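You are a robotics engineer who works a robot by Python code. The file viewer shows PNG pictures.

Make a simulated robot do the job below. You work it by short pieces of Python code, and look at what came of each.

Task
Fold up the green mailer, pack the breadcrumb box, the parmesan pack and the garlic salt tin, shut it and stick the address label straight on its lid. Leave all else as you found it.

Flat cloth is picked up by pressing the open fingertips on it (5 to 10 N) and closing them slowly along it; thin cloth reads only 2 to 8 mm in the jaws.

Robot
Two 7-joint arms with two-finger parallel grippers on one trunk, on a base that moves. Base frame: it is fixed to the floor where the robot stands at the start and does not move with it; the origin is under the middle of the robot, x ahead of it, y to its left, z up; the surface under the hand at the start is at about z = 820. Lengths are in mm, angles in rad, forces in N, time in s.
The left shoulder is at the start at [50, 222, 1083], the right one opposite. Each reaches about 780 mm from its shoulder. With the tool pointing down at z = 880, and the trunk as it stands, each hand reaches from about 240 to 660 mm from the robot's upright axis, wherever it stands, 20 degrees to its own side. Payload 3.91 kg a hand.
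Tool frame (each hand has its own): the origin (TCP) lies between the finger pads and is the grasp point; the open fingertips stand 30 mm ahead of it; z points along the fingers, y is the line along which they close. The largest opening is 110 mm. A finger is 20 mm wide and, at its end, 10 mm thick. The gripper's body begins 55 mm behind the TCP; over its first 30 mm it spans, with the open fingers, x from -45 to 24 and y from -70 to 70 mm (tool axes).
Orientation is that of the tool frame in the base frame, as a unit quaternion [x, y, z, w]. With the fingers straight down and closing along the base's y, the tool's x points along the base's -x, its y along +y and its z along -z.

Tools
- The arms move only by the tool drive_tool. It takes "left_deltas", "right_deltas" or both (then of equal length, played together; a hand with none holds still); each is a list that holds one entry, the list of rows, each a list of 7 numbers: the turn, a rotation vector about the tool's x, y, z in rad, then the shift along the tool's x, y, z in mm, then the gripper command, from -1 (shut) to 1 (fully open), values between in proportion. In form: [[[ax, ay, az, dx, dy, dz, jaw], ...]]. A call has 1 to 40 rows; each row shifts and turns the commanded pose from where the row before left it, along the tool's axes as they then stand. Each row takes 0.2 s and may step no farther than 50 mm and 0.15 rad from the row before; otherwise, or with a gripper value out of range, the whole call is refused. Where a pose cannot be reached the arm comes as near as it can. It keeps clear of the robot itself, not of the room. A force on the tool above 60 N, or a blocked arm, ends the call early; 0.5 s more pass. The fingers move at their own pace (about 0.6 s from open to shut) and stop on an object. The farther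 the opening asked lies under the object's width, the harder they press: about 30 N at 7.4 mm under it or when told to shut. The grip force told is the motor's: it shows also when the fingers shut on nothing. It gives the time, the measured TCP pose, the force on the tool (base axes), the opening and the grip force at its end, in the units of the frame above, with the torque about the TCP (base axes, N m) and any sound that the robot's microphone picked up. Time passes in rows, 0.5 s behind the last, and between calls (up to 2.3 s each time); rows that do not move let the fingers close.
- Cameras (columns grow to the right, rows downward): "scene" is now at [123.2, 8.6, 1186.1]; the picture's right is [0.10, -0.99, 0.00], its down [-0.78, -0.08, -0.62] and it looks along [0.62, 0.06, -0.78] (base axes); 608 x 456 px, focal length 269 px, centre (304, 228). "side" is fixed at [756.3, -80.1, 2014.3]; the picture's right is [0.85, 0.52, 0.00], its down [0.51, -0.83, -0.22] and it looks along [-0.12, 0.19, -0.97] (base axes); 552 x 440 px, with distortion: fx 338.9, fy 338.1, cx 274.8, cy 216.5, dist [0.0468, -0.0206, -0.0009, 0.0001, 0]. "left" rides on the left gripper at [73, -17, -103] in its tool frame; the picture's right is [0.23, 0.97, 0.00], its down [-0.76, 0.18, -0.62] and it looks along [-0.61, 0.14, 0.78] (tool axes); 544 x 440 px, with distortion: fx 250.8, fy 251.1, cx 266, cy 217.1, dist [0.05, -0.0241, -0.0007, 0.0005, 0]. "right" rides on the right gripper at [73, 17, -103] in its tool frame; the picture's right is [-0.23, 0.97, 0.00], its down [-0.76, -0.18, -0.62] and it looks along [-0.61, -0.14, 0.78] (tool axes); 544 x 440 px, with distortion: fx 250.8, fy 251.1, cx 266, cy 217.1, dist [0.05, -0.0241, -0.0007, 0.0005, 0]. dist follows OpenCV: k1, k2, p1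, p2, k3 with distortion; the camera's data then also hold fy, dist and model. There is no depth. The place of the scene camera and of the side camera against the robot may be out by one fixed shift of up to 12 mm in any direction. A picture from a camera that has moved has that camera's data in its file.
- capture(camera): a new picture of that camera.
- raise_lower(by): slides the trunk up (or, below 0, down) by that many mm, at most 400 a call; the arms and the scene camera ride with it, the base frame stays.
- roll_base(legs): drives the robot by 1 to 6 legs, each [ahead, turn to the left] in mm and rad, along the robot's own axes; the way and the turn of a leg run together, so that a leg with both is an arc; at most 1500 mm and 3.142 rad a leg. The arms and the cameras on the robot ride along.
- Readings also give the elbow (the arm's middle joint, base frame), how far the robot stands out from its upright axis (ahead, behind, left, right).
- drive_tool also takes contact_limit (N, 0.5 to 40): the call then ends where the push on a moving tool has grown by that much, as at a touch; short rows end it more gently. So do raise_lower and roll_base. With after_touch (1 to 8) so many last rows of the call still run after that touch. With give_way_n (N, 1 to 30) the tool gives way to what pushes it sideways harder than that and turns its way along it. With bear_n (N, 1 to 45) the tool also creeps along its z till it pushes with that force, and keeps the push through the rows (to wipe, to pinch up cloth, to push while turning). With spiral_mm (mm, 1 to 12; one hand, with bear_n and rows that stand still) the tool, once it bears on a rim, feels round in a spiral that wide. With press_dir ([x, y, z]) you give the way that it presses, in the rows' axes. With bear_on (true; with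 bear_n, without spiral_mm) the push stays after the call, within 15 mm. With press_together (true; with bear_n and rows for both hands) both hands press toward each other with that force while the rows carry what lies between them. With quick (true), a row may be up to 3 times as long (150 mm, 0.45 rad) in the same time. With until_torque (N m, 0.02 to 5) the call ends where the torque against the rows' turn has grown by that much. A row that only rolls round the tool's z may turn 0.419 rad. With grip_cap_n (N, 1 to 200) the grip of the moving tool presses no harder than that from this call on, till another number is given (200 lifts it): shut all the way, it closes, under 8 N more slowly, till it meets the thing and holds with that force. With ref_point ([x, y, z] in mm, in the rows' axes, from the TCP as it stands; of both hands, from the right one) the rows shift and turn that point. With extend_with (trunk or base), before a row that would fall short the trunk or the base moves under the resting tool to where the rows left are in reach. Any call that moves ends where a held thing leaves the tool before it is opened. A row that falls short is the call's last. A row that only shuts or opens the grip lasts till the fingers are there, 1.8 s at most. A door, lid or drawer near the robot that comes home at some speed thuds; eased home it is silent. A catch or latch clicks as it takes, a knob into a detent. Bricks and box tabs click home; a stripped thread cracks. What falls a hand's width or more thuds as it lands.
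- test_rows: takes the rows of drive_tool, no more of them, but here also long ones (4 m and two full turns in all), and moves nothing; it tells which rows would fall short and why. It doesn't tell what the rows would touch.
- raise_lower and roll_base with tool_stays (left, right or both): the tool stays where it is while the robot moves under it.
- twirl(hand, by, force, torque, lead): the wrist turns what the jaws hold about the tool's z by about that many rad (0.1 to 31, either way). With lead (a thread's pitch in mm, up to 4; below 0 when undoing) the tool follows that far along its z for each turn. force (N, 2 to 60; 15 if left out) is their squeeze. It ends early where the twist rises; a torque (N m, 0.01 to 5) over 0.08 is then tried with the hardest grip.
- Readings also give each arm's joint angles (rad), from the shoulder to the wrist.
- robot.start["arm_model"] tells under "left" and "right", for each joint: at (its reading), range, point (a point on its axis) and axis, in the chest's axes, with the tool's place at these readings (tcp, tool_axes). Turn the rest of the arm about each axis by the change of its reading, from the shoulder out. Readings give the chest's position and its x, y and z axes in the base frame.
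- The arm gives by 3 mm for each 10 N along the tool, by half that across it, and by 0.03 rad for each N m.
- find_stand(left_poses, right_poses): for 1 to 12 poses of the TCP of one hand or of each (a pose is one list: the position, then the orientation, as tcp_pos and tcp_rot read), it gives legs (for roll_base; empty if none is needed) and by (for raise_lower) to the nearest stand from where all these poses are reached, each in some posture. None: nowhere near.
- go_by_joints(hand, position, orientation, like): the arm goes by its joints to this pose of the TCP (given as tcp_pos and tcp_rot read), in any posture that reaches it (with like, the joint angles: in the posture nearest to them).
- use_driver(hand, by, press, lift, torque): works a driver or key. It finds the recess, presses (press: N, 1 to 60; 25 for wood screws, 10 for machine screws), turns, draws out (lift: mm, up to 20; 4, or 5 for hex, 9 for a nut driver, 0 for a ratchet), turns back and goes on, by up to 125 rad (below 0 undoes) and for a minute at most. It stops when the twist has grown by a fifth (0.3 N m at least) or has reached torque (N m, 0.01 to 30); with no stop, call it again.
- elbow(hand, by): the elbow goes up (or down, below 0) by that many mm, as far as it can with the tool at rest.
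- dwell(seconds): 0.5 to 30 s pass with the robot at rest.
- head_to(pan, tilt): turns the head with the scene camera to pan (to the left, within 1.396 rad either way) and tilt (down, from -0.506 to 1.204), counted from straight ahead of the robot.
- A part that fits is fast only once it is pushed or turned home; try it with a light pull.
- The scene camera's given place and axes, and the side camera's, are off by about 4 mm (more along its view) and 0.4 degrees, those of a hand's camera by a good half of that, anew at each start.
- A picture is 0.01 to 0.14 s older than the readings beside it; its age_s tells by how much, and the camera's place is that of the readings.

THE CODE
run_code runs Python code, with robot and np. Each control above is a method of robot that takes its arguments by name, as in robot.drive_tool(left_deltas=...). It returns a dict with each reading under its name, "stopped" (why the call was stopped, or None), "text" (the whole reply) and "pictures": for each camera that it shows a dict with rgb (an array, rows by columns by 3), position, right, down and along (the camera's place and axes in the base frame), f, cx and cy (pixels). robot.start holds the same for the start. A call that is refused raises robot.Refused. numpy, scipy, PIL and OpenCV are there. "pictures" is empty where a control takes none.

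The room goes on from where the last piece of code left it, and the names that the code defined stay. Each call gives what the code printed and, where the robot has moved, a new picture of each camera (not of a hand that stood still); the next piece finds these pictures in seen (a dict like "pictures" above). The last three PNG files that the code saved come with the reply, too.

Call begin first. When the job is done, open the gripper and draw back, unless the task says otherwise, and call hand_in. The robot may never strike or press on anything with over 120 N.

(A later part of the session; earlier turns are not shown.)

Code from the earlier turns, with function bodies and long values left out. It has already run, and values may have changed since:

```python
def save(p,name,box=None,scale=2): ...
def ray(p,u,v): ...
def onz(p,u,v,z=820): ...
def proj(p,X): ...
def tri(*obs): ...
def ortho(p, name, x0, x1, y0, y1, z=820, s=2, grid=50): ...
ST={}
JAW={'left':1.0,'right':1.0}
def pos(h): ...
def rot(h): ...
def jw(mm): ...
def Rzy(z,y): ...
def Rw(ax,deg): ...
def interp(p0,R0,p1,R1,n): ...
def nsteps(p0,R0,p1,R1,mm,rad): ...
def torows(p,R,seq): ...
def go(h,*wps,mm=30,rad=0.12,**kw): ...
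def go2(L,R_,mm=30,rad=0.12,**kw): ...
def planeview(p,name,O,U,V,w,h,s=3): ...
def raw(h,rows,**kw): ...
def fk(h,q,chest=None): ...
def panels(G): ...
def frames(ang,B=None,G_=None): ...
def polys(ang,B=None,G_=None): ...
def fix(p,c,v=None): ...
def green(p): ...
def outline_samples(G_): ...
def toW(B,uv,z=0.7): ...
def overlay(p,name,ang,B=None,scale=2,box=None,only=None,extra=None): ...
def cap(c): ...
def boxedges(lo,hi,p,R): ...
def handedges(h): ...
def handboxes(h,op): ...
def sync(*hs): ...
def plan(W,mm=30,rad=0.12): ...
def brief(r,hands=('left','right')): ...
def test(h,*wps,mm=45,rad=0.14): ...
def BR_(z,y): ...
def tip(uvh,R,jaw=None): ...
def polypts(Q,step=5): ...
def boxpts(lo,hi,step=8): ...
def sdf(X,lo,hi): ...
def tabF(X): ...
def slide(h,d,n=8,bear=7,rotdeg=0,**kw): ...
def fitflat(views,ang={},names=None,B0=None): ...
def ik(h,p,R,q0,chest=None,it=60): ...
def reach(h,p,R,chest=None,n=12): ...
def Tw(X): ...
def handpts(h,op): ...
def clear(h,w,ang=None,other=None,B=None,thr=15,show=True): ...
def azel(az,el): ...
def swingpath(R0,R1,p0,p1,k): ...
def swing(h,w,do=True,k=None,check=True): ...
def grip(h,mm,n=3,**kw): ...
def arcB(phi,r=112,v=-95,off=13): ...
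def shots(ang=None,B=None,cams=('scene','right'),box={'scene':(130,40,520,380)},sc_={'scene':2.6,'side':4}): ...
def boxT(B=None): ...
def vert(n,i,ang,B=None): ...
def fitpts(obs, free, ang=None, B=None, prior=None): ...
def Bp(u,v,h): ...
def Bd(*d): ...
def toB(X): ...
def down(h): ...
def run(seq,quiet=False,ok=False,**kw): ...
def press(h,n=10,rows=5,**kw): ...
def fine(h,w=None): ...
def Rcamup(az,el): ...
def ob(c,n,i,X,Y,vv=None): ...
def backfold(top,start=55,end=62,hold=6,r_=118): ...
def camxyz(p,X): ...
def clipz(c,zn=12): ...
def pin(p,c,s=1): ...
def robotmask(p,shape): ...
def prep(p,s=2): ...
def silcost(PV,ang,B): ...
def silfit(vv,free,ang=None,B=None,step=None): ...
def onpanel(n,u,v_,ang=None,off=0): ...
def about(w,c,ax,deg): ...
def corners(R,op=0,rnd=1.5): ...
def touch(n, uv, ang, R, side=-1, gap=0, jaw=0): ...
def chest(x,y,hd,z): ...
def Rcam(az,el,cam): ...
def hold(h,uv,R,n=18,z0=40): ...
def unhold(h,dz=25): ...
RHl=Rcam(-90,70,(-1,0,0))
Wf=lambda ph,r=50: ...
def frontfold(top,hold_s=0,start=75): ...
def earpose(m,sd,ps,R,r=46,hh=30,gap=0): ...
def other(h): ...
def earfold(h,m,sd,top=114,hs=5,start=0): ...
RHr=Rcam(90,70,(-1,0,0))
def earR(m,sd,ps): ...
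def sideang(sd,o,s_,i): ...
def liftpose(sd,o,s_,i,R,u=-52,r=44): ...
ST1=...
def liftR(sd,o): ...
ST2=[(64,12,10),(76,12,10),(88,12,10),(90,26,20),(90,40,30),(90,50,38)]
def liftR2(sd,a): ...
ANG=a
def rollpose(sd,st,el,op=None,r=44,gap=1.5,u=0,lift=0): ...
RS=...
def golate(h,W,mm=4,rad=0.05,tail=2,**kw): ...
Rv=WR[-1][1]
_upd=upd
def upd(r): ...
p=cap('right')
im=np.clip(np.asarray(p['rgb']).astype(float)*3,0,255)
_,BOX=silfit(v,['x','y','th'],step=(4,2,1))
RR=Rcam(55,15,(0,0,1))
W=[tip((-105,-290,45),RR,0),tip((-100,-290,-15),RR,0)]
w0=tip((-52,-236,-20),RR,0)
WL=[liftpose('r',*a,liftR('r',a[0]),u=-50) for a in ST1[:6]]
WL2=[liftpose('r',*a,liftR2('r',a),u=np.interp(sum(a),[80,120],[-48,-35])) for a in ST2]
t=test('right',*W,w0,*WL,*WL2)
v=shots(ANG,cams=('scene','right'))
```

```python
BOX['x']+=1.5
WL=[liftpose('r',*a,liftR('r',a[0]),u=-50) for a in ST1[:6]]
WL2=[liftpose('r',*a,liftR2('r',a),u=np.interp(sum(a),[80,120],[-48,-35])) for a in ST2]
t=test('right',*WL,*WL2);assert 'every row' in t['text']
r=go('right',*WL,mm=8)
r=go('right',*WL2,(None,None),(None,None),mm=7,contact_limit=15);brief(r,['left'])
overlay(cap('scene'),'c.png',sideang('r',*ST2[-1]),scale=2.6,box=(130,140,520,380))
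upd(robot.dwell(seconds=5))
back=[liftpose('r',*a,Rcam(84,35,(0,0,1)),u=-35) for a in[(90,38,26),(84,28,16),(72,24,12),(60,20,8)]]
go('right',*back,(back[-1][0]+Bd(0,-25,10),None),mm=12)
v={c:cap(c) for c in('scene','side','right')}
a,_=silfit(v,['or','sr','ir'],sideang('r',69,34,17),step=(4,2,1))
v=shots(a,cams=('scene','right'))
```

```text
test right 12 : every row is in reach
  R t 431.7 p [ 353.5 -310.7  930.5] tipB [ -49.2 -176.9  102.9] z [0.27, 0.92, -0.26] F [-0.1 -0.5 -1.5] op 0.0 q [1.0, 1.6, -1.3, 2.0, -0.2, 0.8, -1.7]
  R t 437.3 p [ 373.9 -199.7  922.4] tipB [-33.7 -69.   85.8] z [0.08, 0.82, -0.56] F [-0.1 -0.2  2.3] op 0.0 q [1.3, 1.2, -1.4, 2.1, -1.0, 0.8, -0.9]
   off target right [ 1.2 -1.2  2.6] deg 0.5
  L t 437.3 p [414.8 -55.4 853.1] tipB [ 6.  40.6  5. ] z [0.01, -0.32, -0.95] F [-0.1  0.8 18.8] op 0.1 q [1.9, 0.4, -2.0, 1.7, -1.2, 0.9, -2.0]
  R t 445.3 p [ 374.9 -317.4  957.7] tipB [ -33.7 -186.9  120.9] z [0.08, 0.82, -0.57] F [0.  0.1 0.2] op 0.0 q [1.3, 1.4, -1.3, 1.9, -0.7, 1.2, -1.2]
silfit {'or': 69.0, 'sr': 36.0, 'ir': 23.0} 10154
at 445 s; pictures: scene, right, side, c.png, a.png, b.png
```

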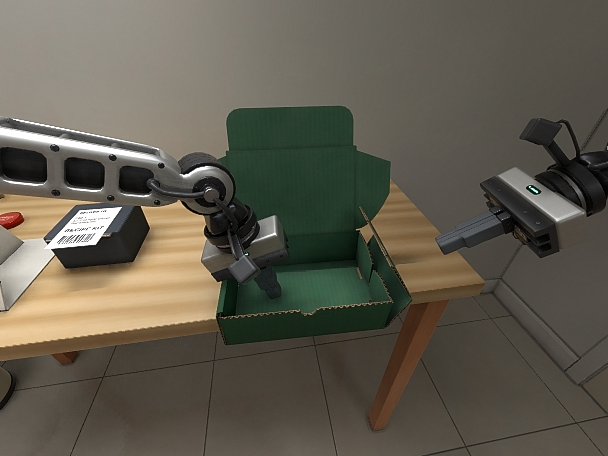

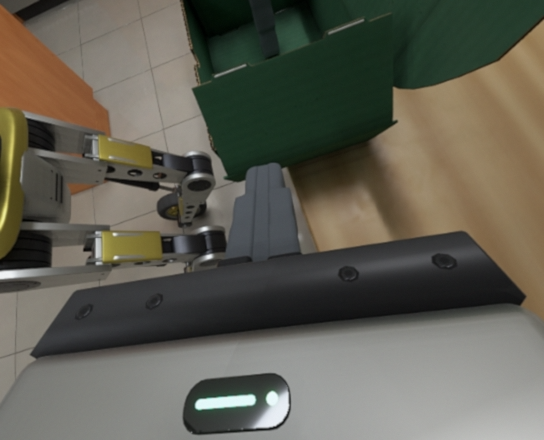

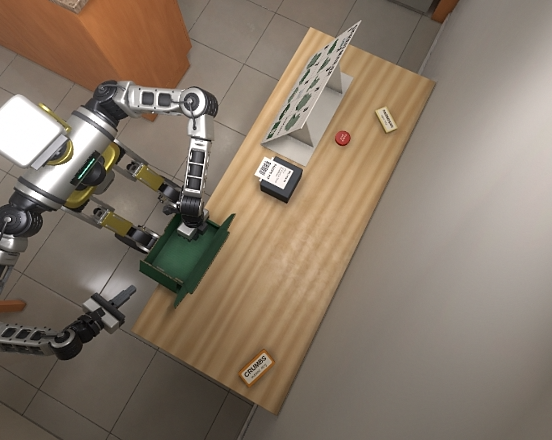

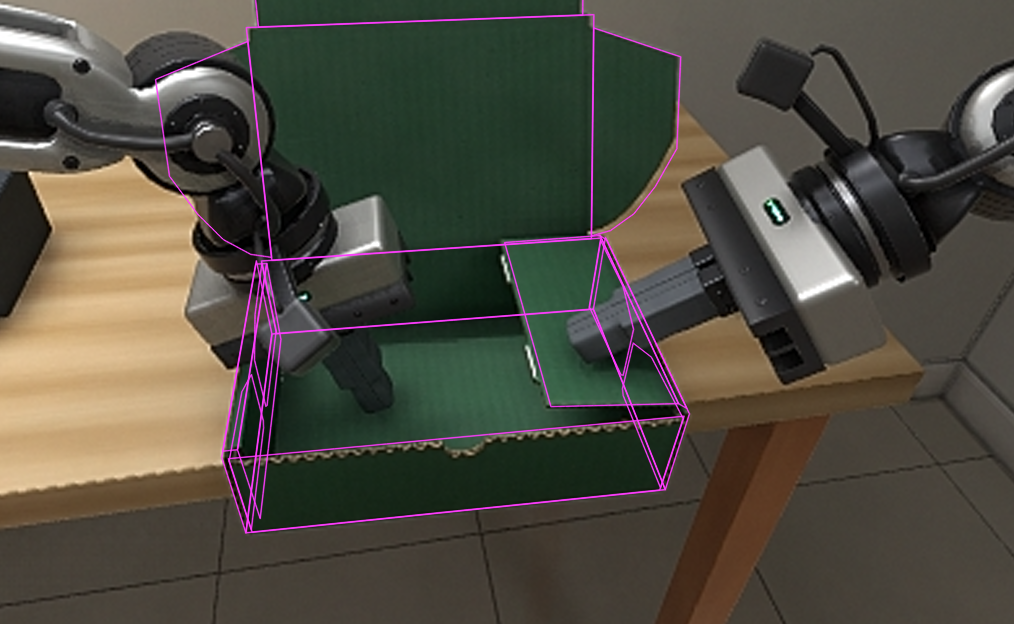

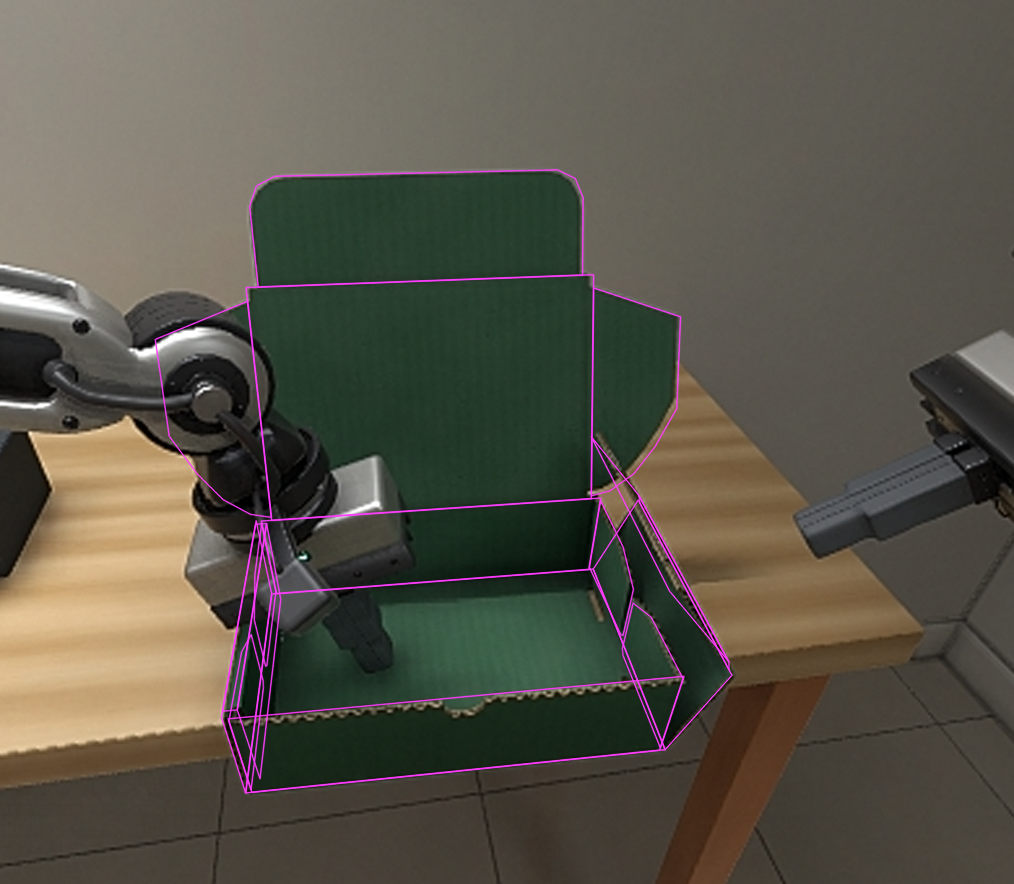

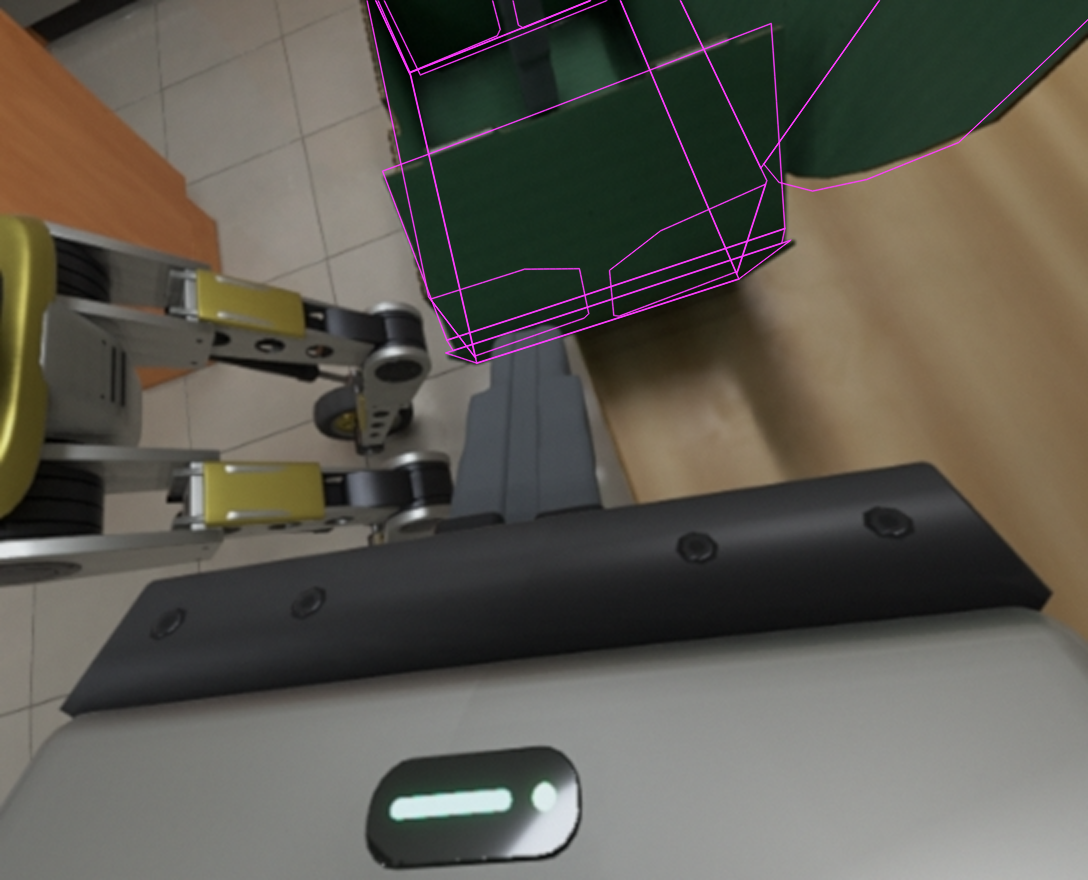

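```python
ANG=a
RS[0]=((69,36,23),58,62);RS[1]=((80,39,24),58,62)
WR=[rollpose('r',*x) for x in RS]
wpre=rollpose('r',*RS[0],lift=22)
swing('right',(wpre[0]+Bd(0,-20,25),wpre[1],62))
go('right',wpre);fine('right')
t=test('right',*WR);assert 'every row' in t['text']
r=golate('right',WR[:4],mm=6,contact_limit=15)
r=golate('right',WR[4:10],contact_limit=15);print(ST['right_finger_force']);brief(r,['left'])
v=shots(sideang('r',*RS[9][0]),cams=('scene','right','left'))
```

```text
R t 448.3 p [ 413.9 -300.4  975.9] tipB [   2.9 -178.8  130.8] z [-0.0, 0.53, -0.85] F [-0.4  0.1 -0.1] op 61.4 q [1.4, 1.1, -1.2, 1.7, -1.1, 1.5, -2.5]
   off target right [2.8 0.4 0.7] deg 0.2
  R t 449.3 p [ 412.4 -280.5  951.1] tipB [   1.6 -158.9  106. ] z [-0.0, 0.53, -0.85] F [ 0.1  0.3 -1.4] op 61.4 q [1.4, 1.1, -1.2, 1.8, -1.2, 1.5, -2.4]
  R t 450.5 p [ 410.4 -281.2  950.5] tipB [  -0.5 -159.6  105.4] z [-0.0, 0.53, -0.85] F [ 0.6 -0.2  0.1] op 61.4 q [1.4, 1.1, -1.2, 1.8, -1.2, 1.5, -2.4]
test right 12 : every row is in reach
  R t 454.5 p [ 409.6 -216.3  906.9] tipB [ -0.9 -95.1  61.5] z [-0.01, 0.52, -0.86] F [1.  0.3 1.3] op 62.1 q [1.4, 1.0, -1.3, 1.9, -1.3, 1.3, -2.3]
  R t 458.1 p [ 409.6 -211.5  881.8] tipB [  -0.7 -105.8   32.1] z [0.0, 0.0, -1.0] F [-0.9  0.6  3.9] op 28.4 q [1.5, 0.7, -1.5, 1.8, -1.6, 1.6, -2.0]
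   off target right [-0.8 -1.1  2.2] deg 0.1
1.5
  L t 458.1 p [414.8 -55.3 853.1] tipB [ 5.9 40.6  5.1] z [0.01, -0.33, -0.94] F [ 0.   1.1 18.6] op 0.1 q [1.9, 0.4, -2.0, 1.7, -1.2, 0.9, -2.0]
at 458 s; pictures: scene, right, side, a.png, b.png, c.png
```

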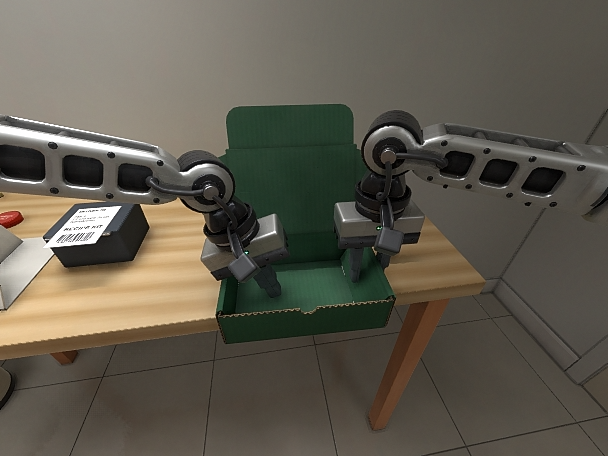

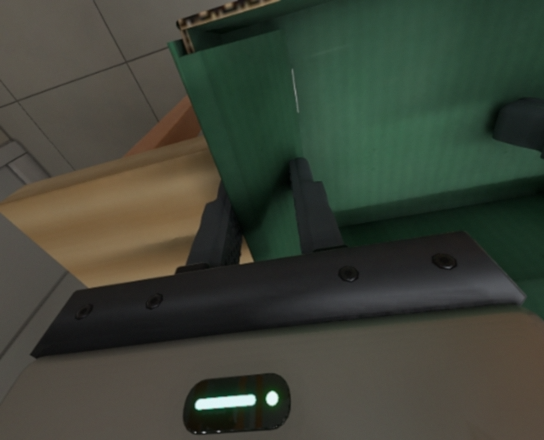

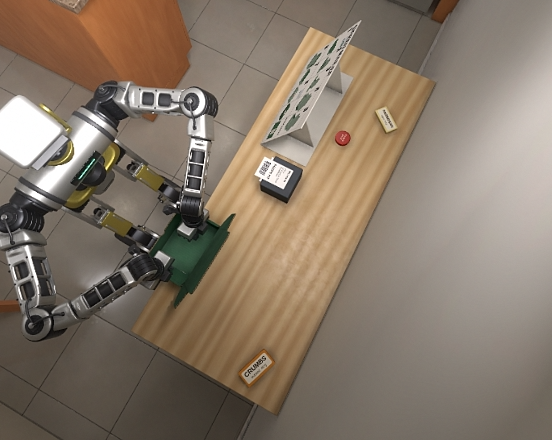

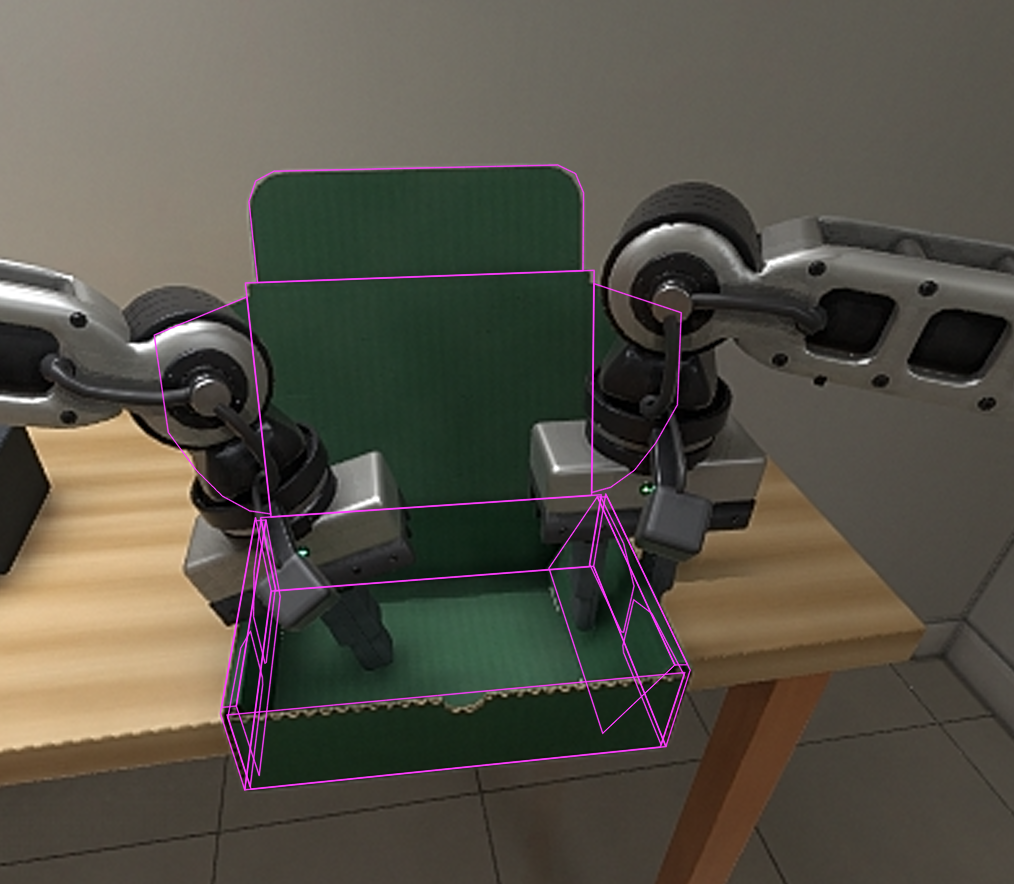

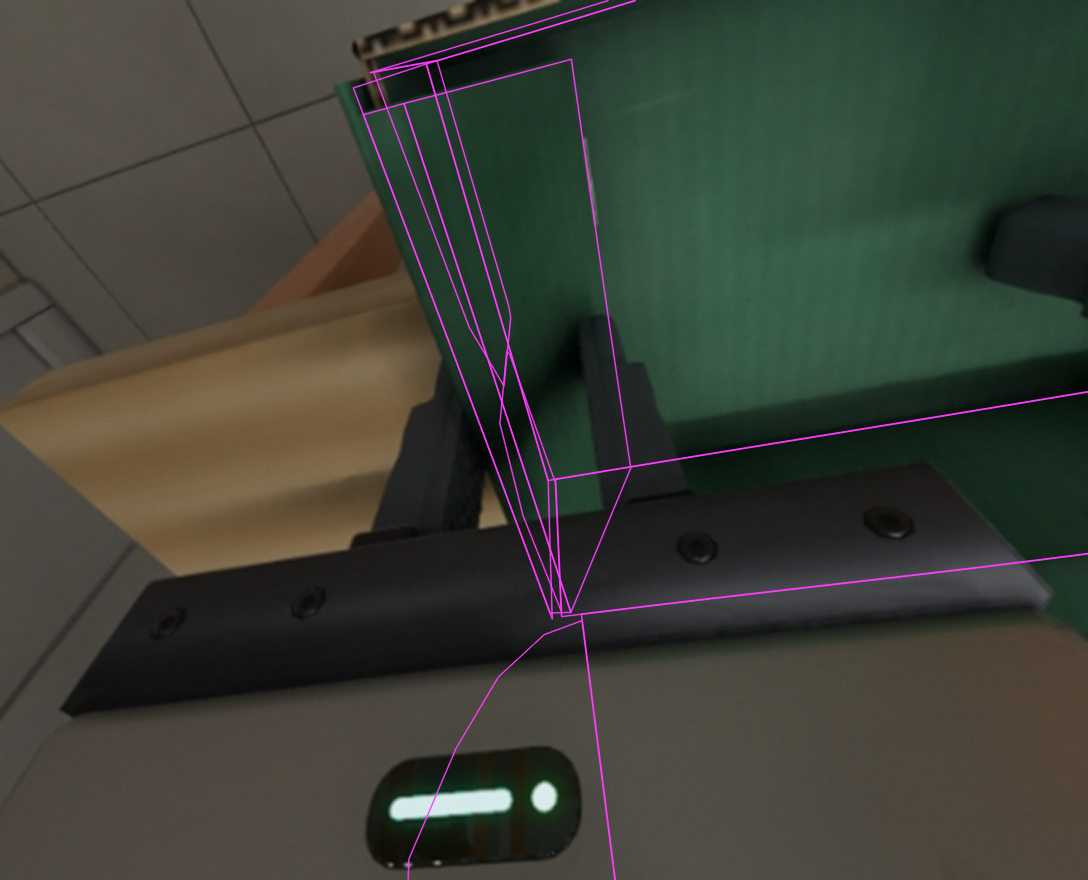

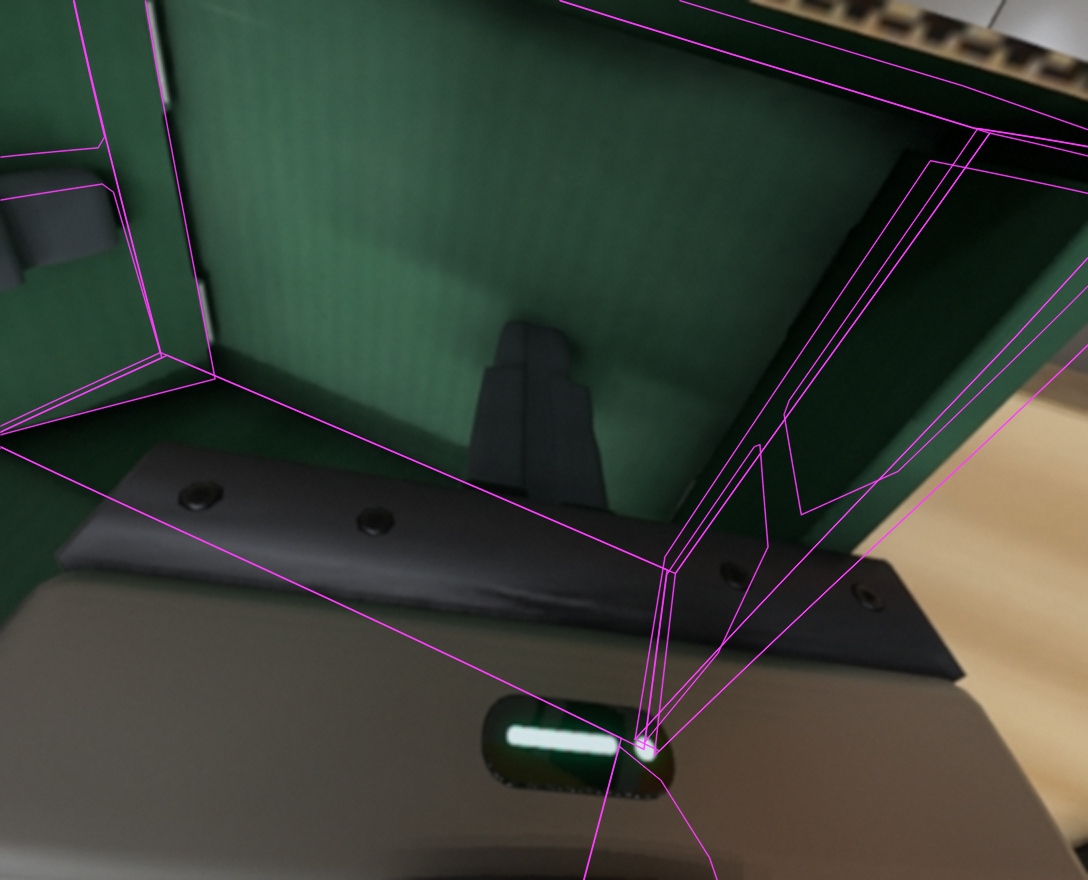

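```python
Rv=WR[-1][1]
for s_,hh,op in((107.2,31,24),(109.5,32.5,19.5),(111.5,34.5,14.5),(113,36.5,9.5),(113.4,37,0)):
    r=golate('right',[tip((0,-s_,hh),Rv,op)],mm=1.5,tail=4);print('    grip',ST['right_finger_force'])
p=cap('left');im=np.clip(np.asarray(p['rgb']).astype(float)*3,0,255);save({'rgb':im},'a.png',(0,0,160,240),4)
```

```text
R t 459.4 p [ 410.8 -213.8  880.7] tipB [   0.2 -108.    31. ] z [-0.01, 0.0, -1.0] F [1.1 1.9 0.1] op 24.5 q [1.5, 0.7, -1.5, 1.8, -1.6, 1.6, -2.0]
    grip 1.9
  R t 460.7 p [ 411.  -214.3  881.4] tipB [   0.4 -108.3   31.7] z [-0.01, 0.01, -1.0] F [0.8 5.1 0.4] op 21.6 q [1.5, 0.7, -1.5, 1.8, -1.6, 1.6, -2.0]
    grip 8.7
  R t 462.0 p [ 410.7 -216.3  882.4] tipB [   0.1 -110.    32.7] z [-0.01, 0.02, -1.0] F [ 0.4  6.2 -2.1] op 18.5 q [1.5, 0.7, -1.5, 1.8, -1.6, 1.6, -2.0]
    grip 18.3
  R t 463.3 p [ 410.5 -218.2  883.9] tipB [  -0.1 -111.9   34.2] z [-0.01, 0.02, -1.0] F [ 0.2  5.4 -2.2] op 16.6 q [1.5, 0.7, -1.5, 1.8, -1.6, 1.6, -2.0]
    grip 28.1
  R t 464.5 p [ 410.4 -218.4  884.4] tipB [  -0.1 -112.    34.7] z [-0.0, 0.02, -1.0] F [ 0.1  6.8 -3.1] op 15.8 q [1.5, 0.7, -1.5, 1.8, -1.6, 1.6, -2.0]
    grip 27.4
at 465 s; pictures: scene, right, side, a.png
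```

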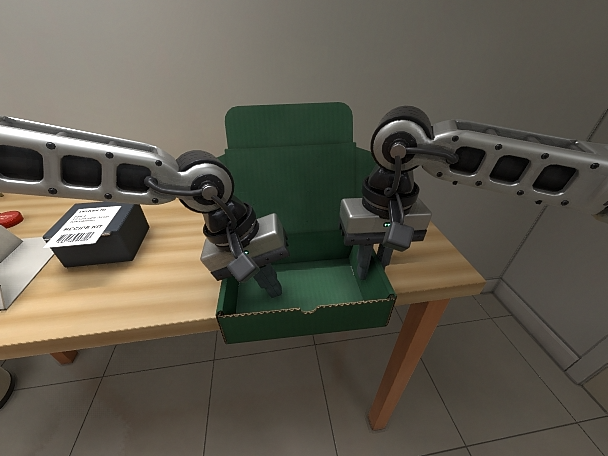

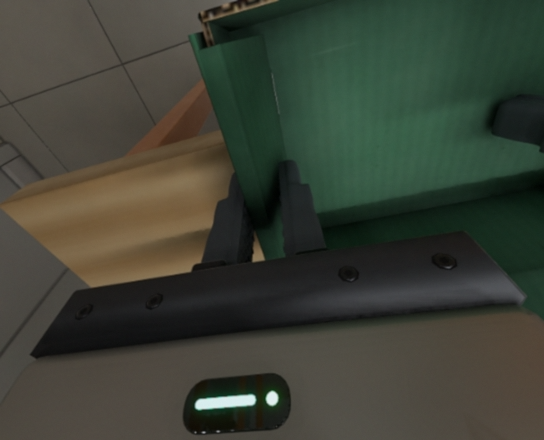

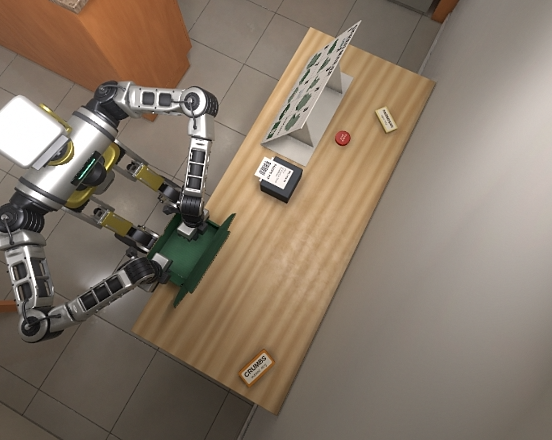

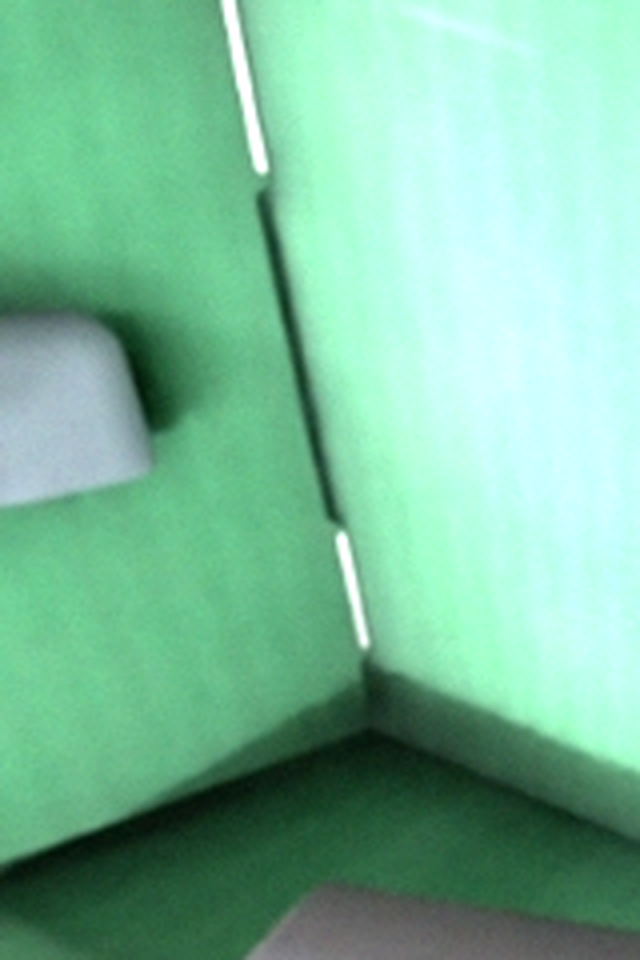

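```python
for s_,hh in((114.5,39),(115,41.5)):
    r=golate('right',[tip((0,-s_,hh),Rv,0)],mm=1,tail=5);print('    grip',ST['right_finger_force'])
    if ST['right_opening']<10: break
brief(r,['left'])
p=cap('left');im=np.clip(np.asarray(p['rgb']).astype(float)*2,0,255);save({'rgb':im},'a.png',(0,0,160,240),4)
```

```text
R t 466.2 p [ 409.  -218.   885.7] tipB [  -1.6 -111.7   36. ] z [-0.01, 0.02, -1.0] F [-0.9  6.2 -4.5] op 15.5 q [1.5, 0.7, -1.5, 1.8, -1.6, 1.6, -2.0]
   off target right [-1.4  2.2 -3. ] deg 1.2
    grip 25.3
  R t 467.9 p [ 411.  -219.1  889.1] tipB [   0.4 -113.    39.4] z [-0.01, 0.01, -1.0] F [ 0.3  5.6 -5.6] op 14.0 q [1.5, 0.7, -1.5, 1.8, -1.6, 1.7, -2.0]
   off target right [ 0.6  1.6 -2.1] deg 1.0
    grip 19.9
  L t 467.9 p [414.6 -56.9 855.4] tipB [ 5.8 38.5  7.5] z [0.01, -0.34, -0.94] F [-1.1 -1.  21.3] op 0.1 q [1.9, 0.4, -2.0, 1.7, -1.2, 0.9, -2.0]
at 468 s; pictures: scene, right, side, a.png
```

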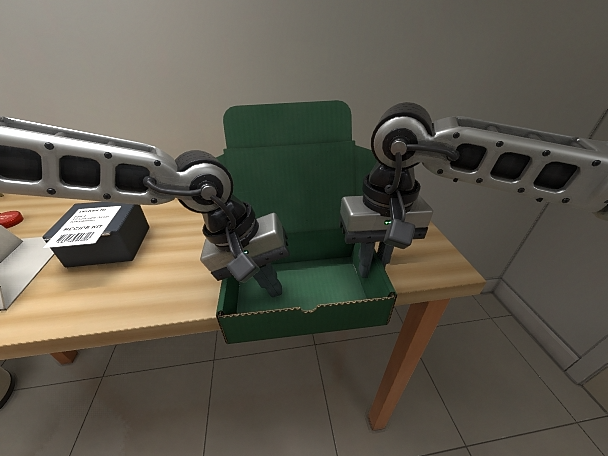

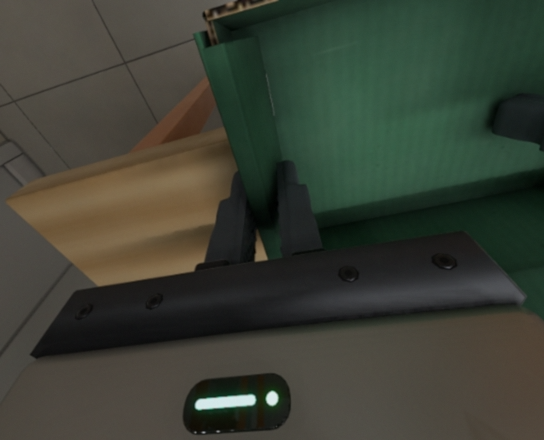

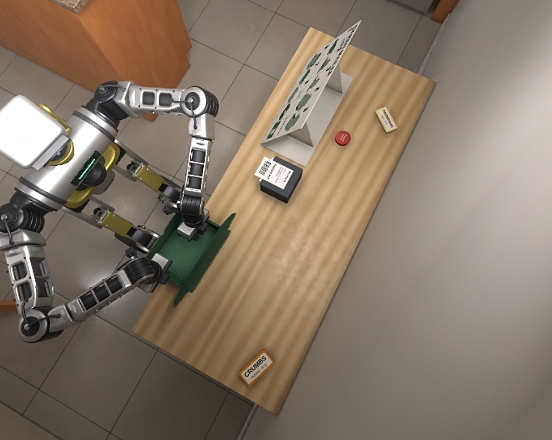

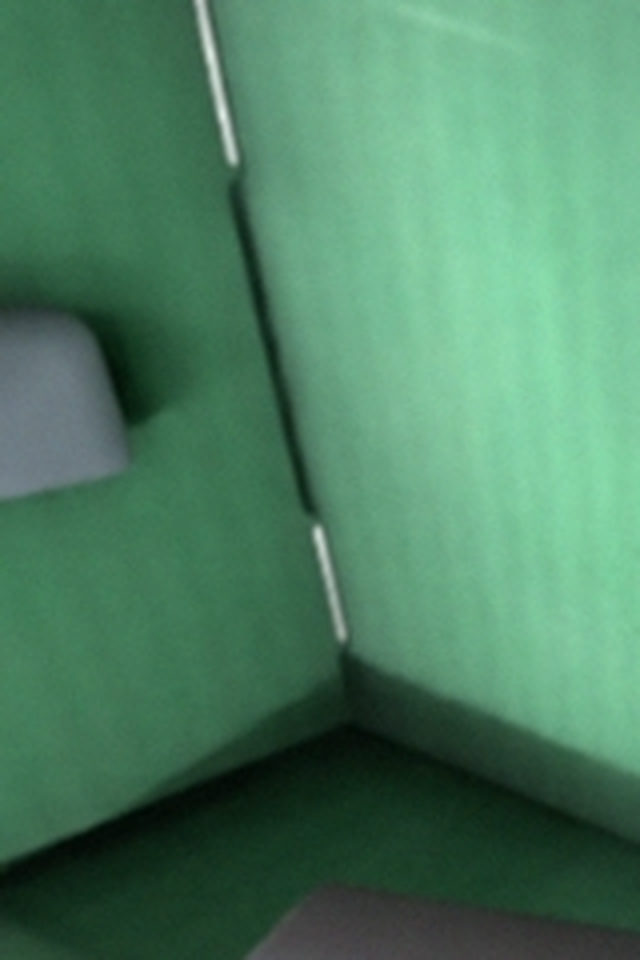

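```python
r=upd(robot.dwell(seconds=1.5));brief(r,['right'])
if ST['right_opening']>10:
    go('right',tip((0,-113,36),Rv,0),(None,None),mm=2)
    go('right',(None,None,26),(None,None),(None,None),(None,None))
    go('right',tip((0,-111,18),Rv,26),(None,None),mm=4)
    for k in range(4):
        go('right',tip((0,-112.5,18+k*.5),Rv,0),*[(None,None)]*5);print('    grip',ST['right_finger_force'])
        go('right',tip((0,-113.4,22+k*.5),Rv,0),*[(None,None)]*4,mm=1.5)
        if ST['right_opening']<9.6: break
        go('right',(None,None,ST['right_opening']+6),(None,None),(None,None),(None,None),quiet=True)
p=cap('left');im=np.clip(np.asarray(p['rgb']).astype(float)*2,0,255);save({'rgb':im},'a.png',(0,0,160,240),4)
```

```text
R t 469.4 p [ 411.  -219.5  889.2] tipB [   0.5 -113.4   39.5] z [-0.0, 0.01, -1.0] F [ 1.4  6.  -4.7] op 13.7 q [1.5, 0.7, -1.5, 1.8, -1.6, 1.7, -2.0]
  R t 470.3 p [ 409.3 -219.2  885.8] tipB [  -1.2 -113.1   36.1] z [-0.0, 0.01, -1.0] F [-0.8  0.9 -1.4] op 13.7 q [1.5, 0.7, -1.5, 1.8, -1.6, 1.7, -2.0]
  R t 471.5 p [ 409.7 -219.1  886.1] tipB [  -0.9 -113.3   36.4] z [-0.01, 0.0, -1.0] F [-0.4 -0.4 -0.9] op 25.5 q [1.5, 0.7, -1.5, 1.8, -1.6, 1.7, -2.0]
  R t 472.8 p [ 409.4 -217.5  867.8] tipB [  -1.2 -111.7   18.1] z [-0.01, 0.0, -1.0] F [-0.3 -0.2  0.4] op 25.5 q [1.5, 0.7, -1.5, 1.8, -1.6, 1.6, -2.0]
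  R t 474.1 p [ 410.9 -221.3  867.3] tipB [   0.3 -115.8   17.6] z [-0.01, -0.01, -1.0] F [-0.1 -5.9  1.8] op 8.7 q [1.5, 0.7, -1.5, 1.8, -1.6, 1.6, -2.0]
   off target right [ 0.5 -3.1 -0.4] deg 0.5
    grip 30.3
  R t 475.6 p [ 409.6 -221.7  870.7] tipB [  -1.  -116.3   21. ] z [-0.01, -0.01, -1.0] F [-0.3 -4.  -2.8] op 8.7 q [1.5, 0.7, -1.5, 1.8, -1.6, 1.6, -2.0]
   off target right [-0.8 -2.6 -1. ] deg 0.8
at 476 s; pictures: scene, right, side, a.png
```

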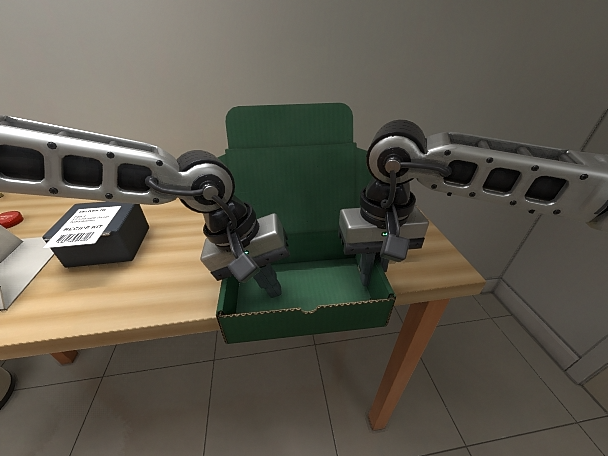

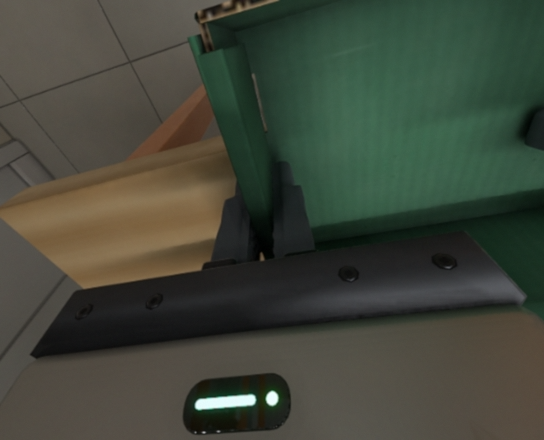

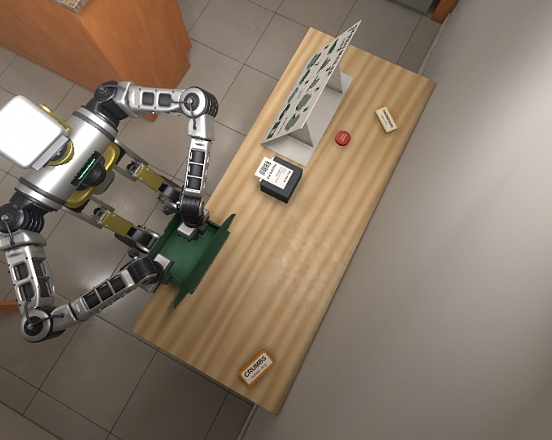

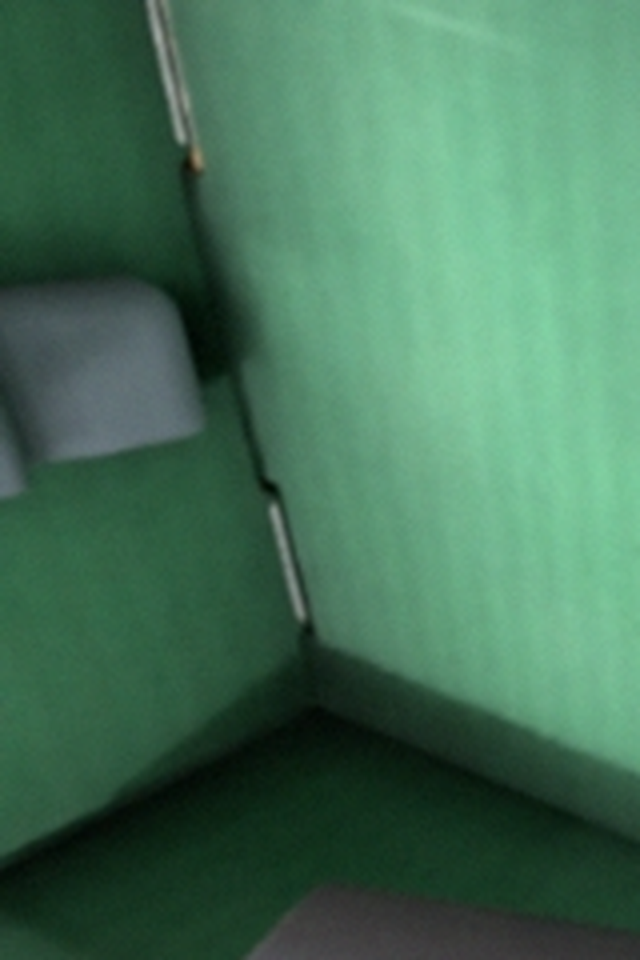

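```python
go('right',tip((0,-115.5,17),Rv,0),(None,None),(None,None),mm=2)
go('right',(None,None,13),*[(None,None)]*4)
p=cap('left');im=np.clip(np.asarray(p['rgb']).astype(float)*2,0,255);save({'rgb':im},'a.png',(0,0,160,240),4)
go('right',(None,None,30),*[(None,None)]*3)
go('right',tip((0,-115,85),Rv,30));go('right',tip((10,-110,85),Rv,0),(None,None),(None,None),(None,None));sync('right')
go('right',tip((10,-110,76),Rv,0),mm=3)
for f in(3,15):
    r=press('right',f,rows=6)
unhold('right')
p=cap('left');im=np.clip(np.asarray(p['rgb']).astype(float)*2,0,255);save({'rgb':im},'b.png',(0,0,160,240),4)
```

```text
R t 476.7 p [ 411.  -221.2  868.6] tipB [   0.4 -115.5   18.9] z [-0.0, -0.0, -1.0] F [-0.5 -0.9  2.9] op 8.7 q [1.5, 0.7, -1.5, 1.8, -1.6, 1.6, -2.0]
  R t 478.3 p [ 411.1 -222.5  865.7] tipB [   0.6 -116.8   16. ] z [-0.0, -0.0, -1.0] F [0.1 0.2 0.4] op 12.6 q [1.5, 0.7, -1.5, 1.8, -1.6, 1.6, -2.0]
  R t 479.5 p [ 412.4 -222.8  865.9] tipB [   1.9 -117.2   16.2] z [-0.0, -0.0, -1.0] F [-0.1  0.  -0.6] op 29.6 q [1.5, 0.7, -1.5, 1.8, -1.6, 1.6, -2.0]
   off target right [ 2.  -1.6 -0.8] deg 0.4
  R t 480.6 p [ 411.2 -220.9  934.6] tipB [   0.7 -115.2   84.9] z [-0.0, -0.0, -1.0] F [ 0.6  0.3 -0.6] op 29.6 q [1.6, 0.7, -1.4, 1.8, -1.5, 1.7, -2.0]
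  R t 481.5 p [ 420.6 -215.6  934.2] tipB [  10.1 -110.    84.5] z [-0.0, -0.0, -1.0] F [-0.1  0.  -0.2] op 0.2 q [1.6, 0.7, -1.4, 1.8, -1.5, 1.7, -2.1]
  R t 482.6 p [ 419.8 -216.   926.5] tipB [   9.5 -110.4   76.8] z [0.0, 0.0, -1.0] F [ 0.3 -0.1 -0.5] op 0.2 q [1.6, 0.7, -1.4, 1.8, -1.5, 1.7, -2.0]
  R t 483.9 p [ 419.6 -216.4  922.4] tipB [   9.3 -110.7   72.7] z [0.0, 0.0, -1.0] F [0.5 0.6 3.9] op 0.2 q [1.6, 0.7, -1.4, 1.8, -1.5, 1.7, -2.0]
   off target right [-0.8 -0.7 -3.3] deg 0.2
  R t 485.3 p [ 420.3 -215.7  922. ] tipB [  10.  -110.1   72.3] z [0.0, 0.0, -1.0] F [-0.8 -1.1 15.1] op 0.2 q [1.6, 0.7, -1.4, 1.8, -1.5, 1.7, -2.1]
   off target right [ 1.3 -0.1 -9.1] deg 0.1
at 486 s; pictures: scene, right, side, a.png, b.png
```

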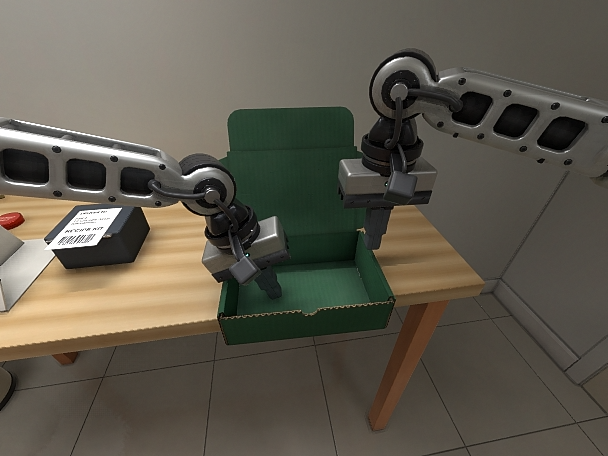

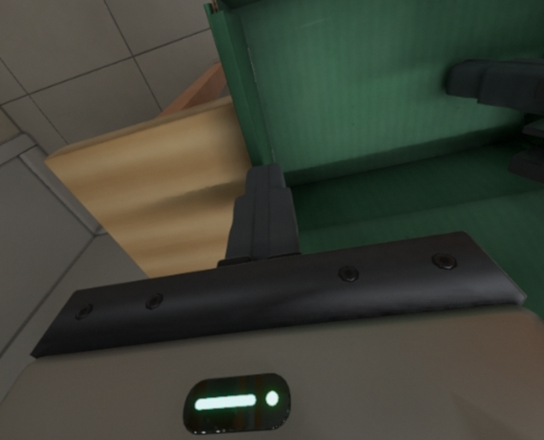

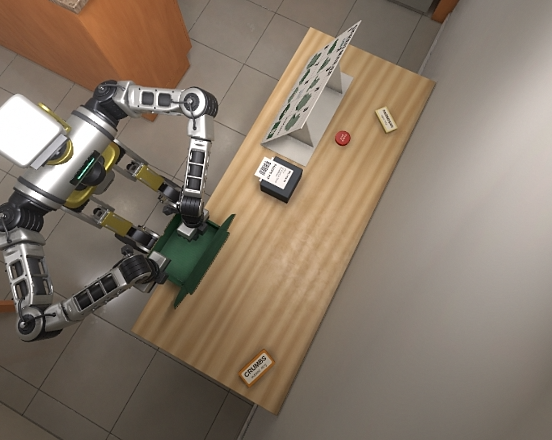

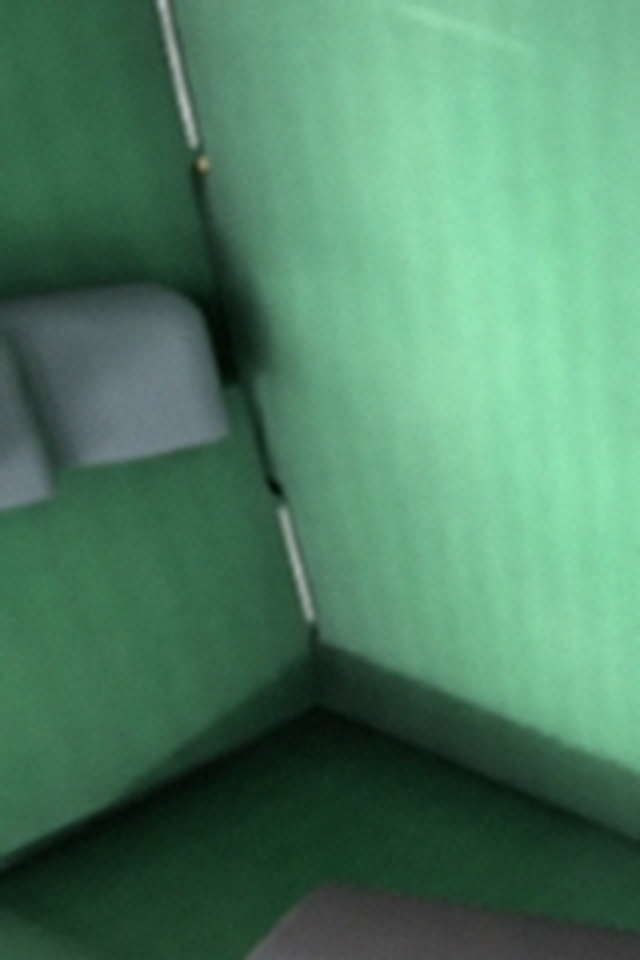

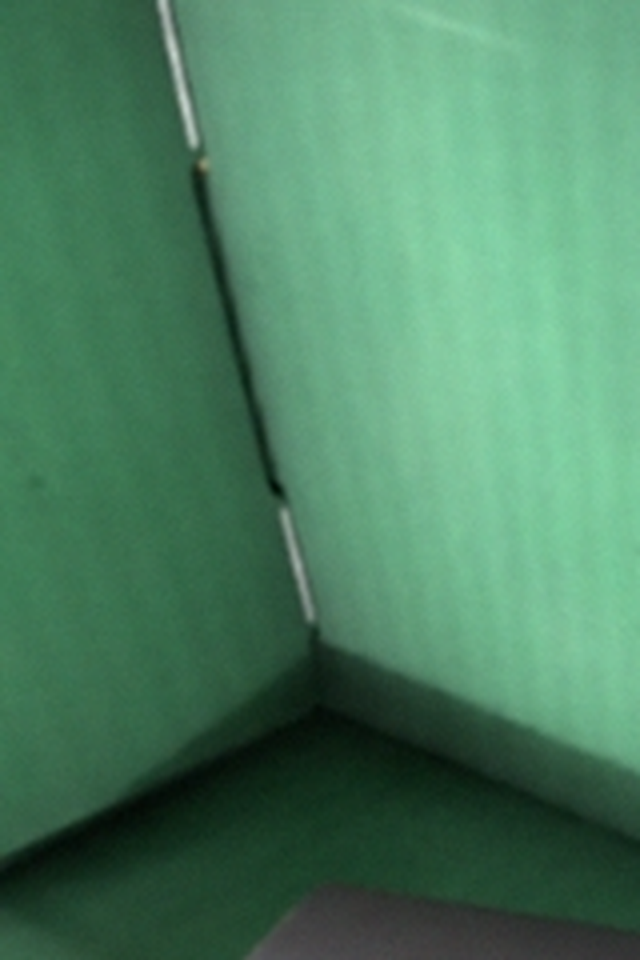

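```python
ANG.update({'or':90,'sr':90,'ir':90})
print(ANG); print(BOX)
import inspect
for h in ('left','right'): print(h,toB(pos(h)).round(1),JAW[h])
shots(ANG,BOX,('scene','left','right'))
```

```text
{'B': 90.5, 'lid': -22.665435728815304, 'wr': 3, 'F': 89, 'eFr': 91, 'eBr': 87, 'eFl': 90, 'eBl': 90, 'ol': 90, 'sl': 90, 'il': 90, 'or': 90, 'sr': 90, 'ir': 90}
{'x': 409.5537768736642, 'y': -105.72527575454984, 'th': 0.44085015514263903}
left [ 5.1 50.1 35.1] -1.0
right [  11.2 -110.2  123.2] -1.0
at 486 s; pictures: a.png, b.png, c.png
```

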